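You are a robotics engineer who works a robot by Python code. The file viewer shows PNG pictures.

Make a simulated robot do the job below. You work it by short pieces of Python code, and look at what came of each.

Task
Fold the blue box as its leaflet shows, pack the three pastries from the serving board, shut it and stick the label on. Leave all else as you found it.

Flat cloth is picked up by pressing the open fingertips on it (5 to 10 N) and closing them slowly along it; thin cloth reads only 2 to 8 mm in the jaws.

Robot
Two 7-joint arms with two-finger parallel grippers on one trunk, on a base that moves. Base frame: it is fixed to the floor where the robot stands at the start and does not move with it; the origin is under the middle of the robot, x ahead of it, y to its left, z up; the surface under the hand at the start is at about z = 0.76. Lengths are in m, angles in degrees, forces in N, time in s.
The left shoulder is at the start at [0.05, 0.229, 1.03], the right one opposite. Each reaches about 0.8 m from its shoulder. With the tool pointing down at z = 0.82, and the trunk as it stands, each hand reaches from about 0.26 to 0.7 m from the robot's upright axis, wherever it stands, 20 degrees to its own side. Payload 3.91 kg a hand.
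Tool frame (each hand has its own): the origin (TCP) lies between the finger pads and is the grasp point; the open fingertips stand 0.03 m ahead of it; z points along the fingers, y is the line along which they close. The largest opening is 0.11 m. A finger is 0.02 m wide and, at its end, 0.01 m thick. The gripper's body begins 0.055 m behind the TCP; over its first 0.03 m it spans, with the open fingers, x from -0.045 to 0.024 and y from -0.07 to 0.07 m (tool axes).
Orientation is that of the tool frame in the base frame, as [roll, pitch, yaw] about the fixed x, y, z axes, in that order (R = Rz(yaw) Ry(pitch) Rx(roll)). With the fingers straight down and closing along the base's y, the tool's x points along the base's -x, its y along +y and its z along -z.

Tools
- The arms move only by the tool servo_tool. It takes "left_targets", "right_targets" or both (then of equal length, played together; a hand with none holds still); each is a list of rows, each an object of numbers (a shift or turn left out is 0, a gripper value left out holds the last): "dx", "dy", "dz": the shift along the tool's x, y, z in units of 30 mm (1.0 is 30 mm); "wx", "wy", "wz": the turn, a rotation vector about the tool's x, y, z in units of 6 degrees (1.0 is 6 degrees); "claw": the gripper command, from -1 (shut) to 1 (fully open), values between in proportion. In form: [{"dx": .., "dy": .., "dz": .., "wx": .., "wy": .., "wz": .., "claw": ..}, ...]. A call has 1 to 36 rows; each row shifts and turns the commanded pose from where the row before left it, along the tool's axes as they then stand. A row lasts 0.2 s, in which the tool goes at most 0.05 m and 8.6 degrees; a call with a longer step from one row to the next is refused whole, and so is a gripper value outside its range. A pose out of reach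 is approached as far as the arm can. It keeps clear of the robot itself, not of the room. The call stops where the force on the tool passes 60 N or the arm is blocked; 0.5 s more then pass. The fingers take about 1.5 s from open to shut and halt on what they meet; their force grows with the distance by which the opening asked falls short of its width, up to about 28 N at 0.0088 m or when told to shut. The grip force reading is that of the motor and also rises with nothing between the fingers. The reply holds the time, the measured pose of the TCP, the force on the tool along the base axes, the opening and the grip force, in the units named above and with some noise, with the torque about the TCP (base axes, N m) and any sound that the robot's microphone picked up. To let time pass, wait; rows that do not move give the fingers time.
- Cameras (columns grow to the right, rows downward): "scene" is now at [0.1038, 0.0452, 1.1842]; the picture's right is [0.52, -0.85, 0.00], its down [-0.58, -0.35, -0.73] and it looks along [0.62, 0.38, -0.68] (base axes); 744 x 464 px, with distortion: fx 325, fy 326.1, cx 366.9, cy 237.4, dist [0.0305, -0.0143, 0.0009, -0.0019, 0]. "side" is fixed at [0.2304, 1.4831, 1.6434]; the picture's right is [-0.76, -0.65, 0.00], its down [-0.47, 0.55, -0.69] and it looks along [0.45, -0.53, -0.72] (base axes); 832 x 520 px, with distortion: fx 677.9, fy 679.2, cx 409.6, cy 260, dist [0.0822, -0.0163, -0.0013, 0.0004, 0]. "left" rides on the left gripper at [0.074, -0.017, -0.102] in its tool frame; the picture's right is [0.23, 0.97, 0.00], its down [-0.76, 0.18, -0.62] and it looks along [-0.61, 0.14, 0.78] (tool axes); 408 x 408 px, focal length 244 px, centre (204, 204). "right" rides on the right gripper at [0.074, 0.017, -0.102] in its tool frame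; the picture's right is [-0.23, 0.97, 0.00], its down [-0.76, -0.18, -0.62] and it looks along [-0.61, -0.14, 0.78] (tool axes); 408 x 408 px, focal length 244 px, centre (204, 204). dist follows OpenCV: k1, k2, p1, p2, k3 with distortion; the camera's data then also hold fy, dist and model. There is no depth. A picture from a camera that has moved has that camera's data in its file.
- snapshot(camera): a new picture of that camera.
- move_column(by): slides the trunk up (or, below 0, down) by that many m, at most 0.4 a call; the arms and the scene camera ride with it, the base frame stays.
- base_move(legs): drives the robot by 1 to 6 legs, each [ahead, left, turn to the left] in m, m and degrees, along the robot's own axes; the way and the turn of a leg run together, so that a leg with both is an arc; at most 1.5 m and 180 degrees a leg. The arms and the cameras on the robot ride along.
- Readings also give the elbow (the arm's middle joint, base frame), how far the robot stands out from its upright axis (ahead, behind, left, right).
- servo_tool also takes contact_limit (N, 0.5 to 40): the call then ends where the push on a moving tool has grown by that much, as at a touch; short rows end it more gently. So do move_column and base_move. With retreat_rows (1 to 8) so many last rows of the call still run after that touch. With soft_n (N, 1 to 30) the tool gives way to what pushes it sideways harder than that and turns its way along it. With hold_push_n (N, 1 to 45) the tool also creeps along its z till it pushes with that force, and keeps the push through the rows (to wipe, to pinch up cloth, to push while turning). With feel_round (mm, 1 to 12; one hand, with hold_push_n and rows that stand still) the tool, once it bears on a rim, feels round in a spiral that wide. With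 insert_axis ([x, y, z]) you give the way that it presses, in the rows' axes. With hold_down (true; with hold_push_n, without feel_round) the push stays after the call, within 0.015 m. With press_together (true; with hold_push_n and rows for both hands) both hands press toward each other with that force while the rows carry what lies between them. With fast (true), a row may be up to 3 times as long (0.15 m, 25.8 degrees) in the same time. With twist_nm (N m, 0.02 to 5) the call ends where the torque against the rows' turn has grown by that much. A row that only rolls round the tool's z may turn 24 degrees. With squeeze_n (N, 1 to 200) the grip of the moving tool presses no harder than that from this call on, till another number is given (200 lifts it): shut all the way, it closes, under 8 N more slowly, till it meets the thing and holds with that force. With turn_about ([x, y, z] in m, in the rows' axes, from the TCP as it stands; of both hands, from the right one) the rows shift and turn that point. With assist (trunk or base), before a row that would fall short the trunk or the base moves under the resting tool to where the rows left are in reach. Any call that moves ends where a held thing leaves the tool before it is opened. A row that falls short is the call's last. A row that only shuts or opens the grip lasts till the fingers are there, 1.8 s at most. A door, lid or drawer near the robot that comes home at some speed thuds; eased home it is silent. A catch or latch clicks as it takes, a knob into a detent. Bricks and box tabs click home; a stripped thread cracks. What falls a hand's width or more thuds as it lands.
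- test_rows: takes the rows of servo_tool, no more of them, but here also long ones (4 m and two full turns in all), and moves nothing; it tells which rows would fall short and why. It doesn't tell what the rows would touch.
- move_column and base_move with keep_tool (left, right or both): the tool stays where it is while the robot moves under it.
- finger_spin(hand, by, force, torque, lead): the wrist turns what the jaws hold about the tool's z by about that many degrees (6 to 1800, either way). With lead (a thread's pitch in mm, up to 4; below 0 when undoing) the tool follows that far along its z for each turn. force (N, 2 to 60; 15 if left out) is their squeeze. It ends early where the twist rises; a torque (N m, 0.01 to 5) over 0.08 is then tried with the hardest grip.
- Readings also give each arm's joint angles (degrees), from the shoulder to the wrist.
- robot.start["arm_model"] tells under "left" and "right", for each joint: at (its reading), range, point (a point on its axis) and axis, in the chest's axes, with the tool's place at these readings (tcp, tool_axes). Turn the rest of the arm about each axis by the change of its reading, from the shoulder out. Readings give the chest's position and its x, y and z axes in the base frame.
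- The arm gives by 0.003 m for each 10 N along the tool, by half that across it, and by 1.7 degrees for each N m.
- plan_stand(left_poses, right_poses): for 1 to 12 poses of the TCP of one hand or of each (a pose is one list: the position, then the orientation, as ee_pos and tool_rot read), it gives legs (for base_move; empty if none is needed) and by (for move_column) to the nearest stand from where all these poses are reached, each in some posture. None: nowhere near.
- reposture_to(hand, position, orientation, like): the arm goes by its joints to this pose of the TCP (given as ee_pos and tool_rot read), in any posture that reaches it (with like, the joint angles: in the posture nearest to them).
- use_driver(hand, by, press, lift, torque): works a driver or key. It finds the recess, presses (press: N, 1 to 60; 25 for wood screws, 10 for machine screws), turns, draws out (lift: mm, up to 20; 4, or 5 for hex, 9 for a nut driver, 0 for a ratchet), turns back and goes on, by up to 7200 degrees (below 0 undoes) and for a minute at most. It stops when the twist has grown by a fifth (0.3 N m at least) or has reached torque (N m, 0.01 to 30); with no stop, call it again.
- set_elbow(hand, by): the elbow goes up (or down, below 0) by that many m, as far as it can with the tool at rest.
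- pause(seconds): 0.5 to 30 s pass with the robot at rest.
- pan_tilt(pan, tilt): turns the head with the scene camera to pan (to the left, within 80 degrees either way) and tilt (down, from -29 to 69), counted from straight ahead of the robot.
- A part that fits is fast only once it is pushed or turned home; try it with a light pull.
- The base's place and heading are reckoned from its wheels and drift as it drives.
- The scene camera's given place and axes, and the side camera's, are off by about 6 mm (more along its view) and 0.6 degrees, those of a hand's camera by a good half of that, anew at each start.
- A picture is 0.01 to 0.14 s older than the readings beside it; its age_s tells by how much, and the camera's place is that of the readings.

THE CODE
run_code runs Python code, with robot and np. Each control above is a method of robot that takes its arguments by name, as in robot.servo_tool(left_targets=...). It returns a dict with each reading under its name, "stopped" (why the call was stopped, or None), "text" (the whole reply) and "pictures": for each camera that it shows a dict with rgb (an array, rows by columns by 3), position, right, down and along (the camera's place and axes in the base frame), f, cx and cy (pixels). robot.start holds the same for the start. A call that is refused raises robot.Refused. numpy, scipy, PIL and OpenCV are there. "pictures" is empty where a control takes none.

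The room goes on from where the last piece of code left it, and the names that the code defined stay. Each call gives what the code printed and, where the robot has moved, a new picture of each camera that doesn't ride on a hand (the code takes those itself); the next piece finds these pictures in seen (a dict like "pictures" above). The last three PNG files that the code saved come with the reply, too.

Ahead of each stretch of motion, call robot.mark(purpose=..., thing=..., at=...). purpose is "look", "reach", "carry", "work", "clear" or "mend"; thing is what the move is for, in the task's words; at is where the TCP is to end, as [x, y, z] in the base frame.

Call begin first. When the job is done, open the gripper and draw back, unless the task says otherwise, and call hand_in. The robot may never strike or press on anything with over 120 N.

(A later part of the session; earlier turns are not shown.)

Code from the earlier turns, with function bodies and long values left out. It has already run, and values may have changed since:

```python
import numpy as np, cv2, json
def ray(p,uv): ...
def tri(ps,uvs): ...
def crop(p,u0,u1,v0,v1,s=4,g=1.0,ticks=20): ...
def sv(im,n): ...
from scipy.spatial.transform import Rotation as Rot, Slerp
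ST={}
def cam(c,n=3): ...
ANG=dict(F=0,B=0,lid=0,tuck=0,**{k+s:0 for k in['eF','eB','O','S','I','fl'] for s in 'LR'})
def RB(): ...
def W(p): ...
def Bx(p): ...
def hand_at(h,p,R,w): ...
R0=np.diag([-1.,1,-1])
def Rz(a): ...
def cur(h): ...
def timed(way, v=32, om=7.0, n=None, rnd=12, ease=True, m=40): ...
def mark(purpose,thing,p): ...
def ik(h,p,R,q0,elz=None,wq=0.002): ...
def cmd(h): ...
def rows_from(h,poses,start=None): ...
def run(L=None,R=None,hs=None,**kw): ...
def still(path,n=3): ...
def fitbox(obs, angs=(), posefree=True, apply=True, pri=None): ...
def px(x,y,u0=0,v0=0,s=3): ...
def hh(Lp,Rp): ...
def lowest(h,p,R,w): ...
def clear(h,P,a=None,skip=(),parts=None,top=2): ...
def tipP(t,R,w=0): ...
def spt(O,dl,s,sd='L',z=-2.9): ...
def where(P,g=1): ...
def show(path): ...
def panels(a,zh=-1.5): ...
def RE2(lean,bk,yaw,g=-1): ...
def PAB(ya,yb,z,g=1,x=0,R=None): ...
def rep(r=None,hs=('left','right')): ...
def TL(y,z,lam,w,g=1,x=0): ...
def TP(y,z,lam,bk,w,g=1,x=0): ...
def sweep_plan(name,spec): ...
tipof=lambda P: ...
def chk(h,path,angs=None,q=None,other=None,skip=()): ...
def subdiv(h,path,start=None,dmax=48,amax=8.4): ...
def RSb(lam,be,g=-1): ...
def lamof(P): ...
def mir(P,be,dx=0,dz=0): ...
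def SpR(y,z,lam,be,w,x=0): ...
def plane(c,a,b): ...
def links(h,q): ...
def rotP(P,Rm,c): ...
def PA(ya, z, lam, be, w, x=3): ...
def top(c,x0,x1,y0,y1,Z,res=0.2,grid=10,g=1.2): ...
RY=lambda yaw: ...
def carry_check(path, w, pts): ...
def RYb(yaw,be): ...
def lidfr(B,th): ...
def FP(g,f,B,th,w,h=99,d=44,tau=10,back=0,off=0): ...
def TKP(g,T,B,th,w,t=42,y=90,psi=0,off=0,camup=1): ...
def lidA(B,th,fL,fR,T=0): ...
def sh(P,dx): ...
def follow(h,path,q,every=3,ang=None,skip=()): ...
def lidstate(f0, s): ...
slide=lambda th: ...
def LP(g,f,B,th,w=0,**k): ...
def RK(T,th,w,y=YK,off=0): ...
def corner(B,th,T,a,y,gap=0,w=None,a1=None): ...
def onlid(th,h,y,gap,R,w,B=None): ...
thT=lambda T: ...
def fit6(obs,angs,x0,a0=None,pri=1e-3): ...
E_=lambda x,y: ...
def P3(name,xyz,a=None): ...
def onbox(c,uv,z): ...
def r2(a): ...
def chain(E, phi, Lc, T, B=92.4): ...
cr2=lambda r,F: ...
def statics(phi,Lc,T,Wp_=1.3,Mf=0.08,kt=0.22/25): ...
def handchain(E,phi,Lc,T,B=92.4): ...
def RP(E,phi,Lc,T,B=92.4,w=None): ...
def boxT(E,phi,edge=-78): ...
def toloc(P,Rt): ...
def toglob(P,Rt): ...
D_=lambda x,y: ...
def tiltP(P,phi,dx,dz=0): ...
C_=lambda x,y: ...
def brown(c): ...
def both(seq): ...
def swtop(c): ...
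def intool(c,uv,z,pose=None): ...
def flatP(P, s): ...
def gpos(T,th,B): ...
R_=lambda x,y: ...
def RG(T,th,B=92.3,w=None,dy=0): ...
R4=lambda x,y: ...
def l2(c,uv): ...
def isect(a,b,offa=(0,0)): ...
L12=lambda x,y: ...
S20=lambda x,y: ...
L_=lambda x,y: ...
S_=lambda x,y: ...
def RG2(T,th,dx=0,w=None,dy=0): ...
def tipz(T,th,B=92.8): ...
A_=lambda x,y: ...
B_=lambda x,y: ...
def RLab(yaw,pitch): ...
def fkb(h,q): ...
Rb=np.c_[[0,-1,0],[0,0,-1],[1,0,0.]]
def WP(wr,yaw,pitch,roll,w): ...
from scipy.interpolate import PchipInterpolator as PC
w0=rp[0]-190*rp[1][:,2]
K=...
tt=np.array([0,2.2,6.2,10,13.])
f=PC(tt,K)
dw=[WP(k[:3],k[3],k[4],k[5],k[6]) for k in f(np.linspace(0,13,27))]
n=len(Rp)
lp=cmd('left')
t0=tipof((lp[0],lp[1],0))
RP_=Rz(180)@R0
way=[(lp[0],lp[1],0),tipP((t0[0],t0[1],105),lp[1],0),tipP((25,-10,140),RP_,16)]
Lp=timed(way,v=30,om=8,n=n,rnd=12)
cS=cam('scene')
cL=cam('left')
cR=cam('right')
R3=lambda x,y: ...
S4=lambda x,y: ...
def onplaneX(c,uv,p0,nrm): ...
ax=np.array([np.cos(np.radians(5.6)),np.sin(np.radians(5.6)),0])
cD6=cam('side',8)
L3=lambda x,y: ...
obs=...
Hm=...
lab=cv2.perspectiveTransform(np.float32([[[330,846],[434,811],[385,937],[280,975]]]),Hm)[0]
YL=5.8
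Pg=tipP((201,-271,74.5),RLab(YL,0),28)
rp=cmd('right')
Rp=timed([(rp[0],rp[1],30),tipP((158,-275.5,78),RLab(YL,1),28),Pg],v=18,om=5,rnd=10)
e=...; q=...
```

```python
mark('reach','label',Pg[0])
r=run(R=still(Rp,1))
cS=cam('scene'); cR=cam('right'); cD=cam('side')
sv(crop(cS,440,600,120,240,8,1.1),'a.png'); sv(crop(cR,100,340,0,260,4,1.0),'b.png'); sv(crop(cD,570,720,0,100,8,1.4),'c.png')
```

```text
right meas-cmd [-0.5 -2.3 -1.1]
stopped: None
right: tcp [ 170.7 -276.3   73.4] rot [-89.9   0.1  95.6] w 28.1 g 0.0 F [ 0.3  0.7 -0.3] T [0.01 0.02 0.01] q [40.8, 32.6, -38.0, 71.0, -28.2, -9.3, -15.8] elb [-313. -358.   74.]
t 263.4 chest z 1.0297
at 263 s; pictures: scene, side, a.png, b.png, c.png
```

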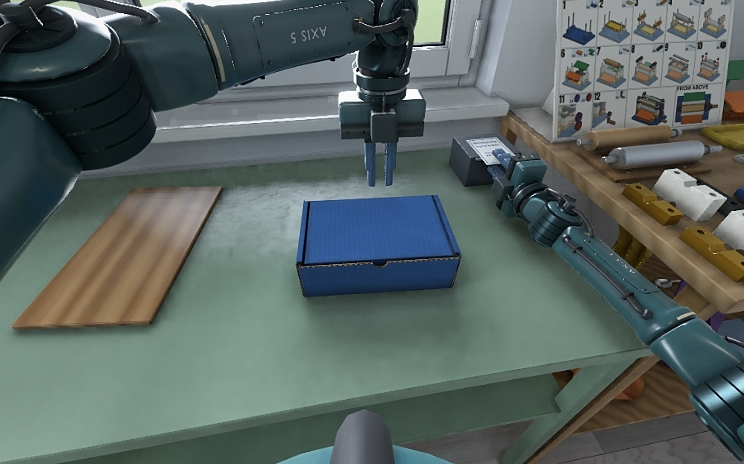

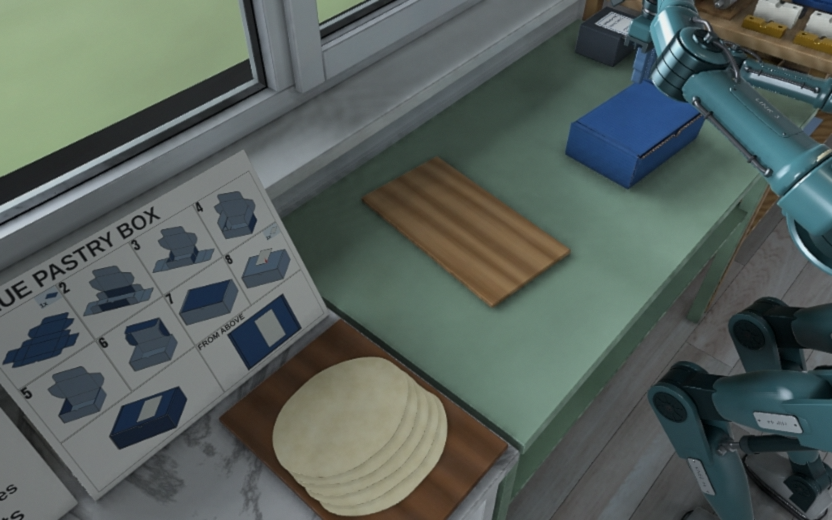

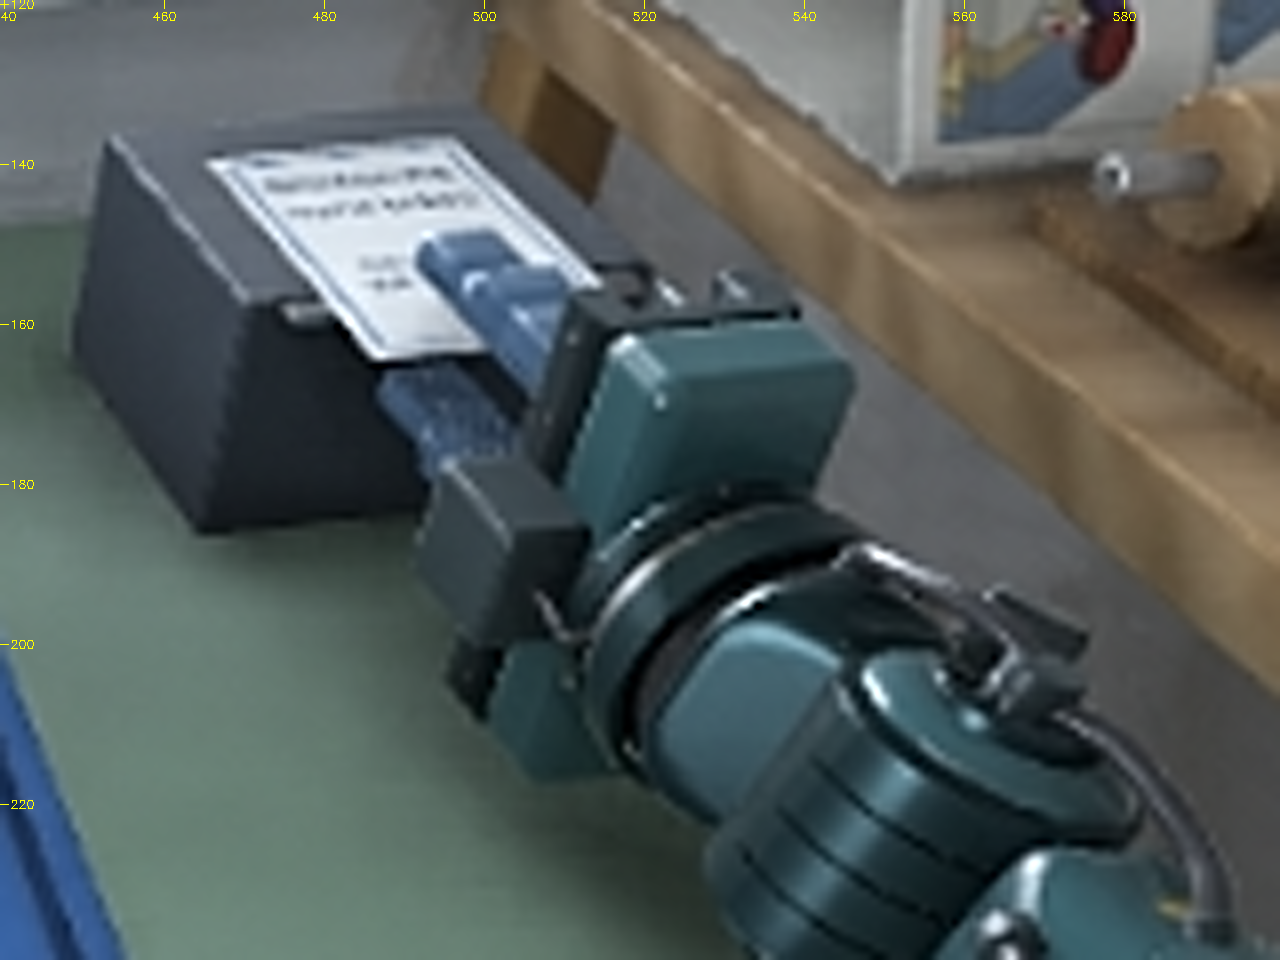

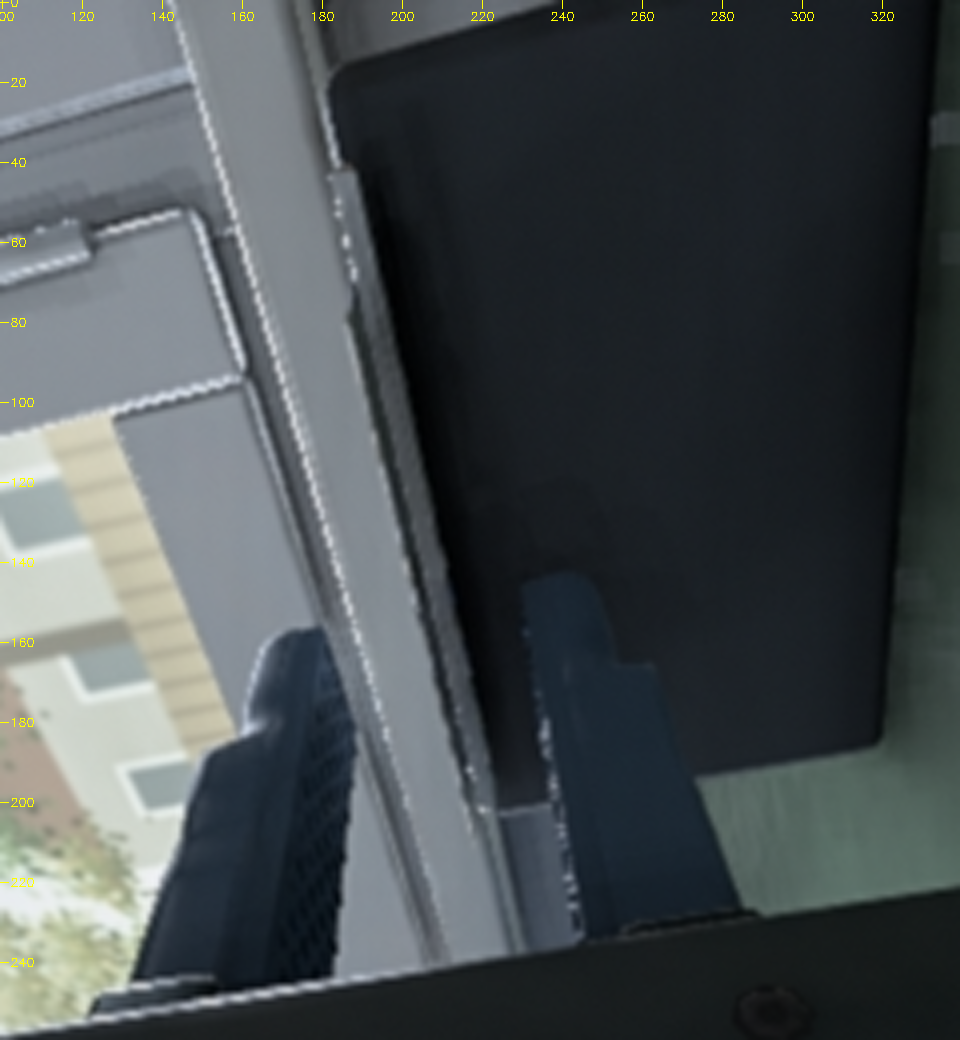

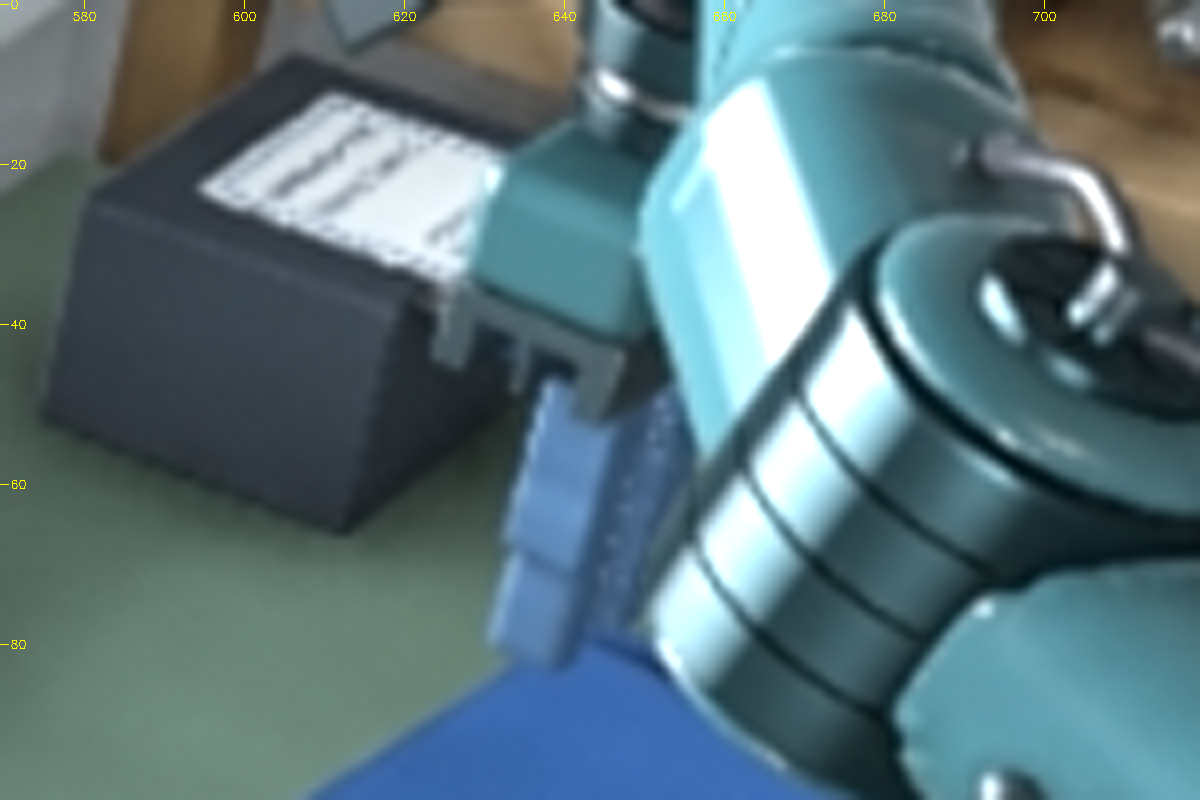

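```python
mark('work','label',tipP((200,-271,104),RLab(YL,7),0)[0])
r=run(R=[(Pg[0],Pg[1],0)])
cS0=cam('scene',2)
Rp=[tipP((201-0.2*k,-271,74.5+z),RLab(YL,p),None) for k,(z,p) in enumerate(((4,1),(10,2.5),(17,4),(24,5.5),(30,7)))]
r=run(R=still(Rp,1),contact_limit=5)
cS=cam('scene'); cR=cam('right'); cD=cam('side')
sv(np.vstack([crop(cS0,440,600,110,200,7,1.1),crop(cS,440,600,110,200,7,1.1)]),'a.png'); sv(crop(cR,100,340,0,260,4,1.0),'b.png'); sv(crop(cD,570,720,0,100,8,1.4),'c.png')
```

```text
right meas-cmd [-0.5 -2.3 -1.2]
stopped: None
right: tcp [ 170.7 -276.3   73.3] rot [-89.9   0.   95.6] w 0.1 g 27.4 F [-0.2  0.  -0.1] T [-0.01  0.03  0.27] q [40.8, 32.6, -38.0, 71.0, -28.1, -9.3, -15.8] elb [-313. -358.   74.]
t 264.1 chest z 1.0297
right meas-cmd [ 0.1 -2.9  0.2]
stopped: None
right: tcp [ 170.7 -276.9  108.4] rot [-82.8   0.   95.3] w 0.1 g 27.5 F [-0.3 -0.6  0.2] T [-0.01  0.01  0.05] q [56.1, 43.1, -60.2, 77.2, -4.5, -19.7, -18.7] elb [-300. -399.  143.]
t 266.1 chest z 1.0297
at 266 s; pictures: scene, side, a.png, b.png, c.png
```

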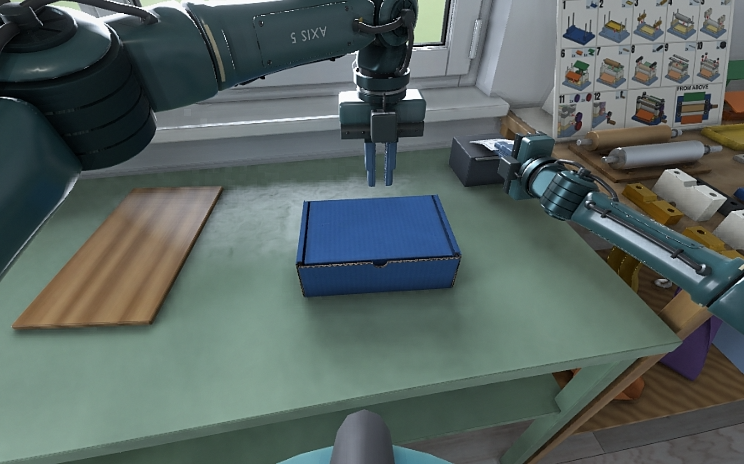

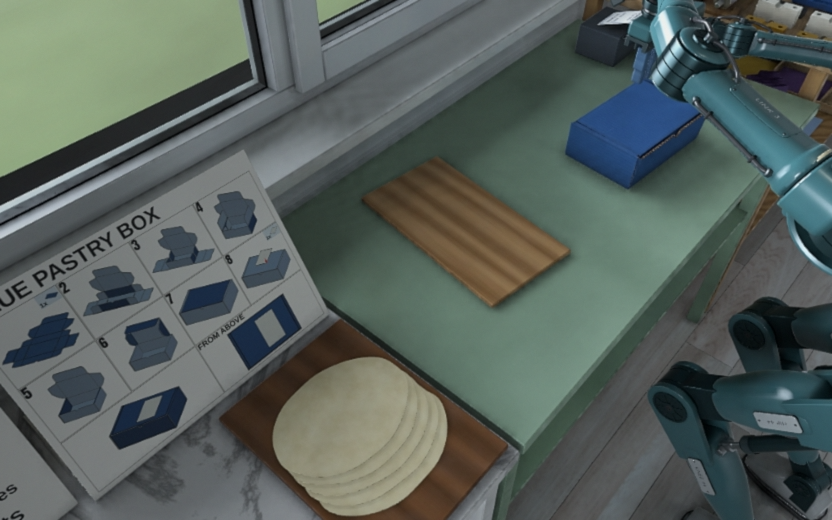

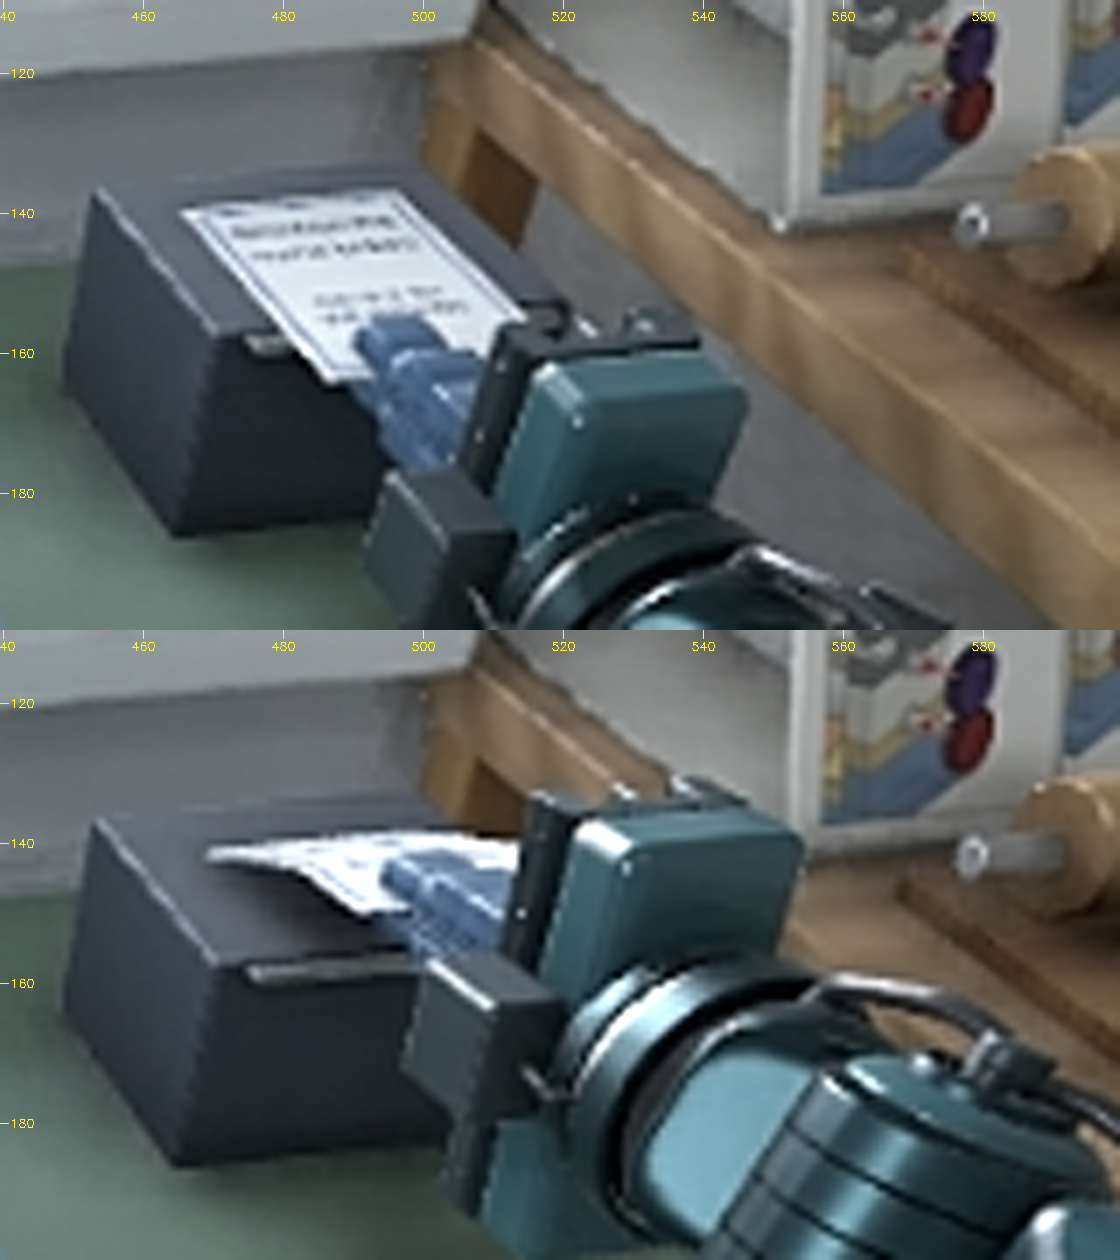

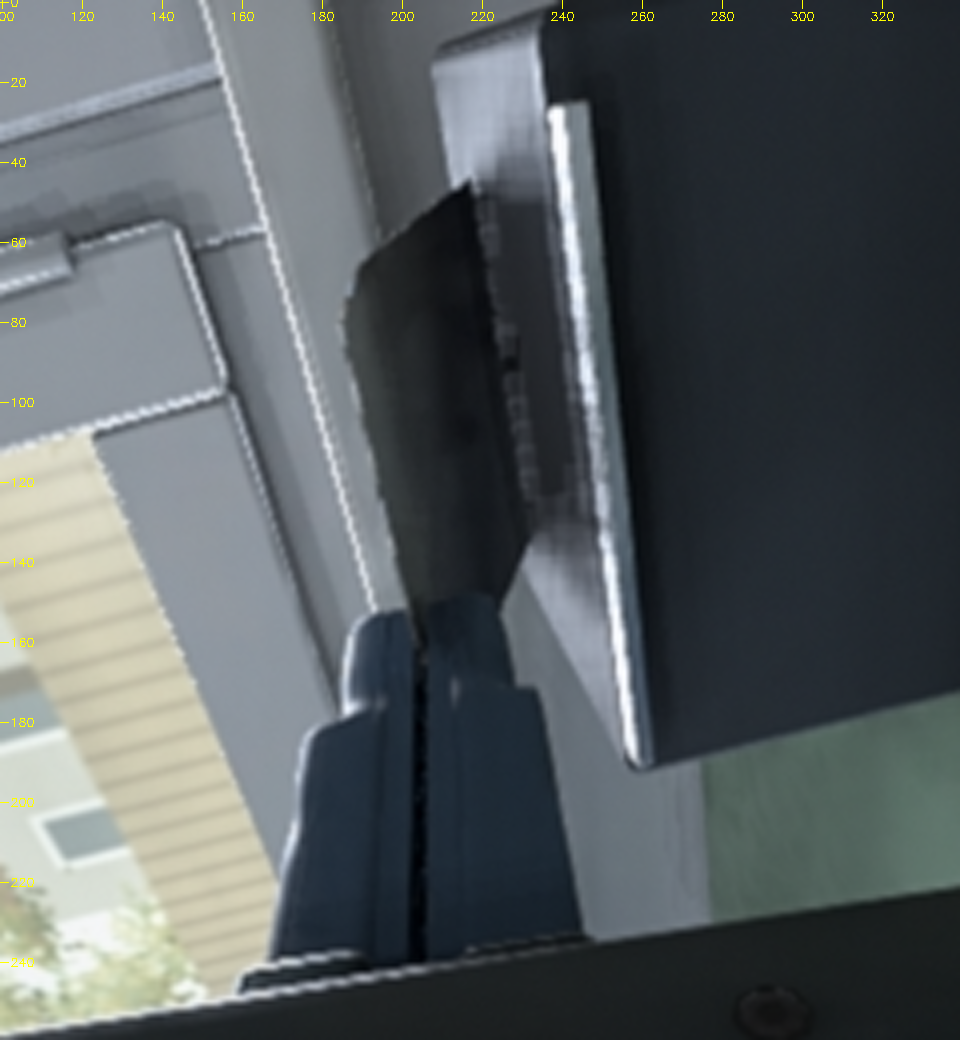

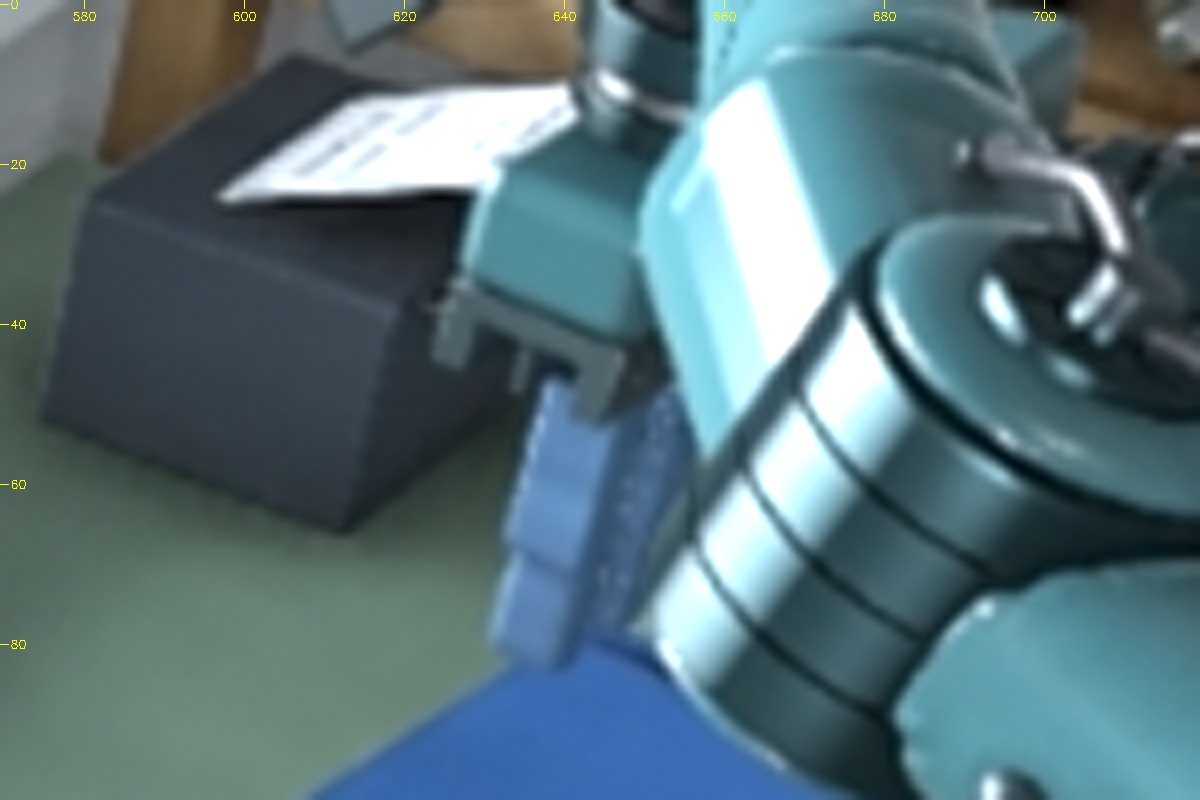

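```python
rp=cmd('right')
Pa=tipP((-33,-4,138),RLab(0,6),0)
way=[(rp[0],rp[1],0),tipP((180,-268,136),RLab(5.5,6),0),tipP((70,-190,146),RLab(4,6),0),tipP((-10,-80,144),RLab(1.5,6),0),Pa]
Rp=[(p,R,None) for p,R,w in timed(way,v=28,om=5,rnd=30)]
q=ST['right_joint angles']; Lc_=cur('left')
for P in Rp:
    q,e,el=ik('right',P[0],P[1],q); wr=P[0]-190*P[1][:,2]; xe=-(241+0.1223*wr[1])/0.9925; fr=np.clip((wr[0]-xe)/(wr[0]-el[0]),0,1)
    print(np.round(tipof((P[0],P[1],0))),np.round(q),e,el,'Z at edge',round(wr[2]+(el[2]-wr[2])*fr),hh((Lc_[0],Lc_[1],15),(P[0],P[1],0))[0])
ext=[tipP((-38,-4,110),RLab(0,6),None),tipP((-41,-4,92),RLab(0,6),None),tipP((-75,-4,95),RLab(0,6),None),tipP((-110,-30,110),RLab(5,6),None)]
for P in ext: q,e,el=ik('right',P[0],P[1],q); print(np.round(q),e,el)
print(robot.test_rows(right_targets=rows_from('right',Rp+ext))['text'][:900])
```

```text
[ 194. -270.  115.] [ 56.  44. -60.  80.  -4. -21. -19.] 0.0 [-302. -404.  146.] Z at edge 144 178.8
[ 179. -265.  128.] [ 56.  47. -60.  85.  -4. -24. -18.] 0.0 [-311. -413.  149.] Z at edge 150 169.0
[ 160. -254.  137.] [ 55.  49. -59.  92.  -4. -29. -18.] 0.0 [-320. -420.  150.] Z at edge 154 154.6
[ 139. -239.  140.] [ 53.  50. -59.  99.  -5. -34. -17.] 0.0 [-329. -425.  147.] Z at edge 154 138.1
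[ 117. -223.  142.] [ 51.  51. -58. 105.  -6. -39. -16.] 0.0 [-336. -428.  144.] Z at edge 155 122.2
[  95. -208.  144.] [ 49.  52. -58. 110.  -8. -44. -16.] 0.0 [-341. -430.  141.] Z at edge 156 106.4
[  75. -191.  145.] [ 48.  51. -58. 115.  -9. -49. -15.] 0.0 [-343. -429.  137.] Z at edge 157 91.0
[  57. -172.  146.] [ 47.  50. -59. 119. -11. -55. -16.] 0.0 [-341. -423.  130.] Z at edge 156 78.6
[  41. -151.  145.] [ 46.  47. -60. 123. -13. -60. -16.] 0.0 [-335. -414.  120.] Z at edge 154 70.2
[  26. -129.  145.] [ 46.  44. -61. 125. -15. -66. -17.] 0.0 [-328. -402.  110.] Z at edge 154 64.5
[  10. -108.  145.] [ 45.  40. -63. 127. -18. -71. -18.] 0.0 [-320. -387.   99.] Z at edge 155 64.1
[ -4. -86. 144.] [ 45.  36. -65. 129. -21. -77. -19.] 0.0 [-311. -368.   88.] Z at edge 159 49.2
[-15. -62. 142.] [ 44.  31. -67. 129. -24. -81. -20.] 0.0 [-301. -346.   77.] Z at edge 164 38.3
[-23. -37. 141.] [ 44.  26. -69. 127. -27. -85. -22.] 0.0 [-291. -320.   68.] Z at edge 164 38.8
[-30. -15. 139.] [ 44.  22. -71. 126. -29. -88. -22.] 0.0 [-284. -297.   61.] Z at edge 162 45.1
[-33.  -4. 138.] [ 44.  19. -72. 125. -30. -90. -22.] 0.0 [-281. -285.   58.] Z at edge 161 48.6
[ 42.  20. -75. 123. -34. -88. -19.] 0.0 [-293. -290.   49.]
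[ 40.  21. -76. 122. -37. -87. -17.] 0.0 [-301. -293.   44.]
[ 38.  21. -79. 127. -40. -91. -19.] 0.0 [-310. -293.   36.]
[ 37.  30. -80. 139. -39. -90. -20.] 0.0 [-329. -337.   47.]
every row is in reach
at 266 s; pictures: scene, side
```

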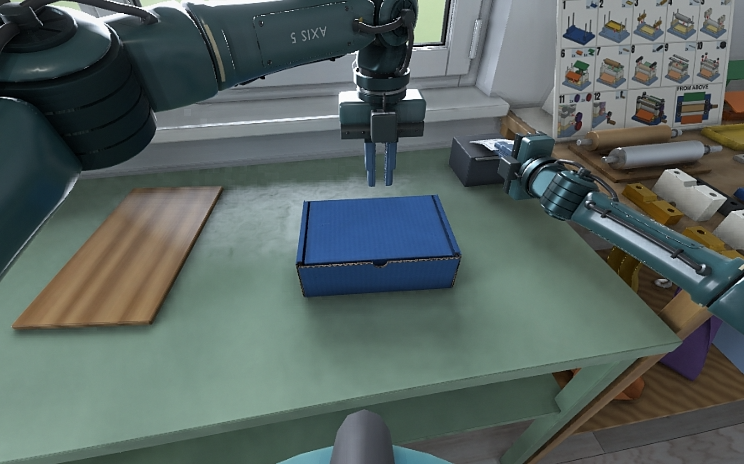

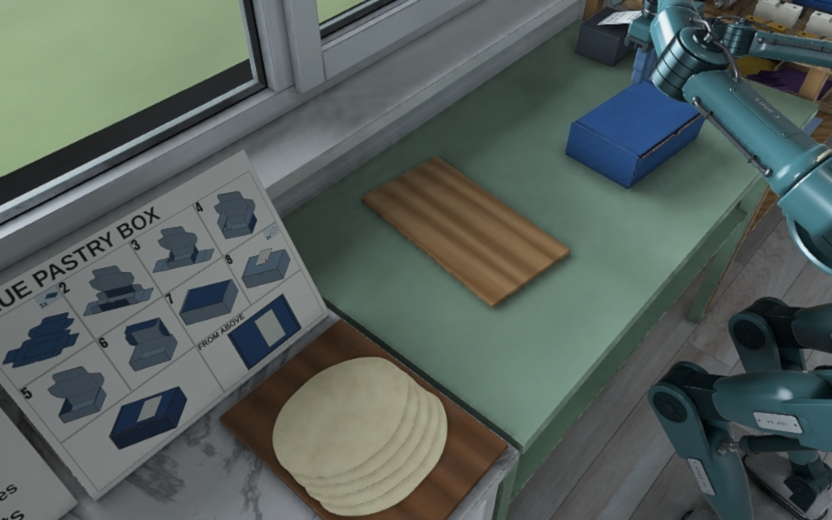

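```python
def intoolx(c,uv,x,pose=None):
    p_,R_=pose or cur('right'); o=R_.T@(Bx(np.array(c['position']))-p_); v=R_.T@(RB().T@ray(c,uv)[0]); return o+v*(x-o[0])/v[0]
Q4=lambda x,y:px(x,y,100,0,4)
for uv in((345,325),(347,300),(358,270),(410,225),(470,180)): print([np.round(intoolx(cR,[Q4(*uv)],x),1) for x in(50,53)])
for uv in((528,545),(503,595)): print([np.round(intoolx(cR,[Q4(*uv)],x),1) for x in(-27,-24)])
D8=lambda x,y:px(x,y,570,0,8); S7=lambda x,y:px(x,y-630,440,110,7)
p_,R_=cur('right')
for nm,cs,uvs in(('fl',[cS,cD,cR],[S7(207,855),D8(218,198),Q4(528,545)]),('fr',[cD,cR],[D8(350,100),Q4(470,180)])):
    X,e=tri(cs,[[u] for u in uvs]); print(nm,np.round(Bx(X),1),np.round(R_.T@(Bx(X)-p_),1),np.round(np.array(e)*1000,1))
sv(crop(cR,170,250,30,170,8,3.0),'b.png'); sv(crop(cD,585,650,0,40,18,1.0),'c.png')
```

```text
[array([50. ,  2.1, 28.9]), array([53. ,  3.9, 13. ])]
[array([50. ,  1.4, 44.2]), array([53. ,  3.3, 26.4])]
[array([50. ,  1.8, 65.1]), array([53. ,  3.7, 44.7])]
[array([50. ,  9.6, 96.7]), array([53. , 10.5, 72.4])]
[array([ 50. ,  21.8, 136.6]), array([ 53. ,  21.2, 107.5])]
[array([-27. ,  21. , 129.9]), array([-24. ,  20.9, 123.1])]
[array([-27. ,  13.1, 105.8]), array([-24. ,  13.2,  99.7])]
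fl [ 286.9 -243.5   72.2] [-22.5  21.  122.5] [2.  1.6 1.1]
fr [ 296.  -317.1   72.3] [ 51.6  20.6 124.6] [1. 1.]
at 266 s; pictures: b.png, c.png
```

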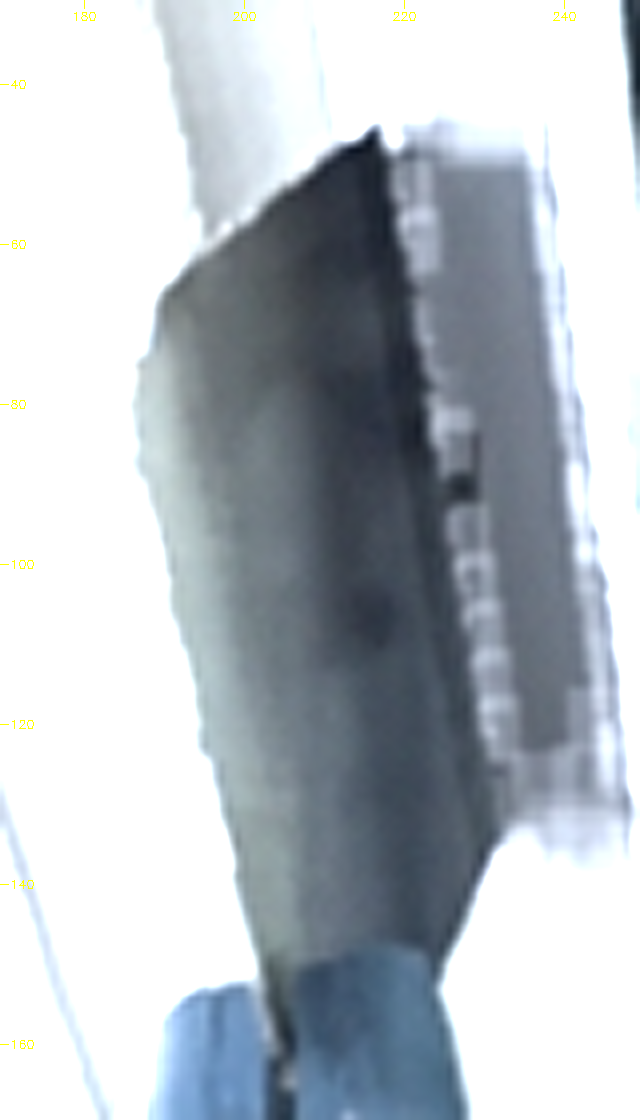

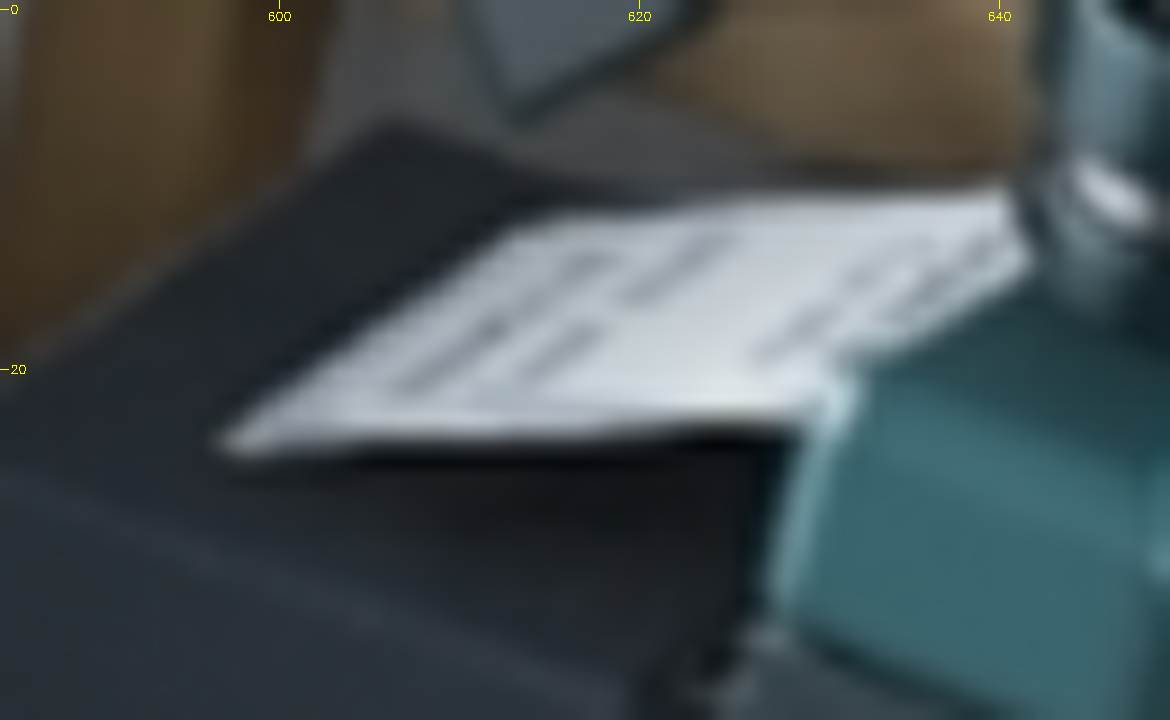

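```python
way=[(rp[0],rp[1],0),tipP((182,-268,146),RLab(5.5,5),0),tipP((100,-205,168),RLab(4,3),0)]
Rp=[(p,R,None) for p,R,w in timed(way,v=26,om=5,rnd=30)]
follow('right',Rp,ST['right_joint angles'],2)
mark('carry','label',tipP((-41,-4,92),RLab(0,6),None)[0])
r=run(R=still(Rp,1))
cS=cam('scene'); cR=cam('right'); cD=cam('side')
sv(crop(cS,400,600,80,240,6,1.1),'a.png'); sv(crop(cR,100,408,0,260,4,1.6),'b.png'); sv(crop(cD,570,740,0,120,7,1.4),'c.png')
```

```text
right 0 [ 196. -270.  114.] [ 56.  44. -60.  79.  -4. -20. -19.] 0.0 [-301. -403.  146.]
  right 2 [ 174. -261.  144.] [ 56.  47. -59.  88.  -4. -26. -18.] 0.0 [-313. -416.  152.]
  right 4 [ 141. -236.  157.] [ 53.  50. -58.  99.  -6. -35. -17.] 0.0 [-326. -423.  148.]
  right 6 [ 108. -211.  166.] [ 51.  50. -57. 108.  -8. -43. -16.] 0.0 [-334. -426.  143.]
  right 7 [ 100. -205.  168.] [ 50.  50. -57. 110.  -9. -45. -16.] 0.0 [-335. -426.  142.]
right meas-cmd [-0.9 -1.6 -0.4]
stopped: None
right: tcp [  69.3 -208.7  169.2] rot [-86.7   0.2  93.8] w 0.1 g 26.8 F [ 0.5  0.4 -0.2] T [-0.02 -0.04 -0.03] q [49.8, 50.5, -56.0, 110.8, -8.4, -45.0, -16.6] elb [-335. -426.  140.]
t 268.0 chest z 1.0297
at 268 s; pictures: scene, side, a.png, b.png, c.png
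```

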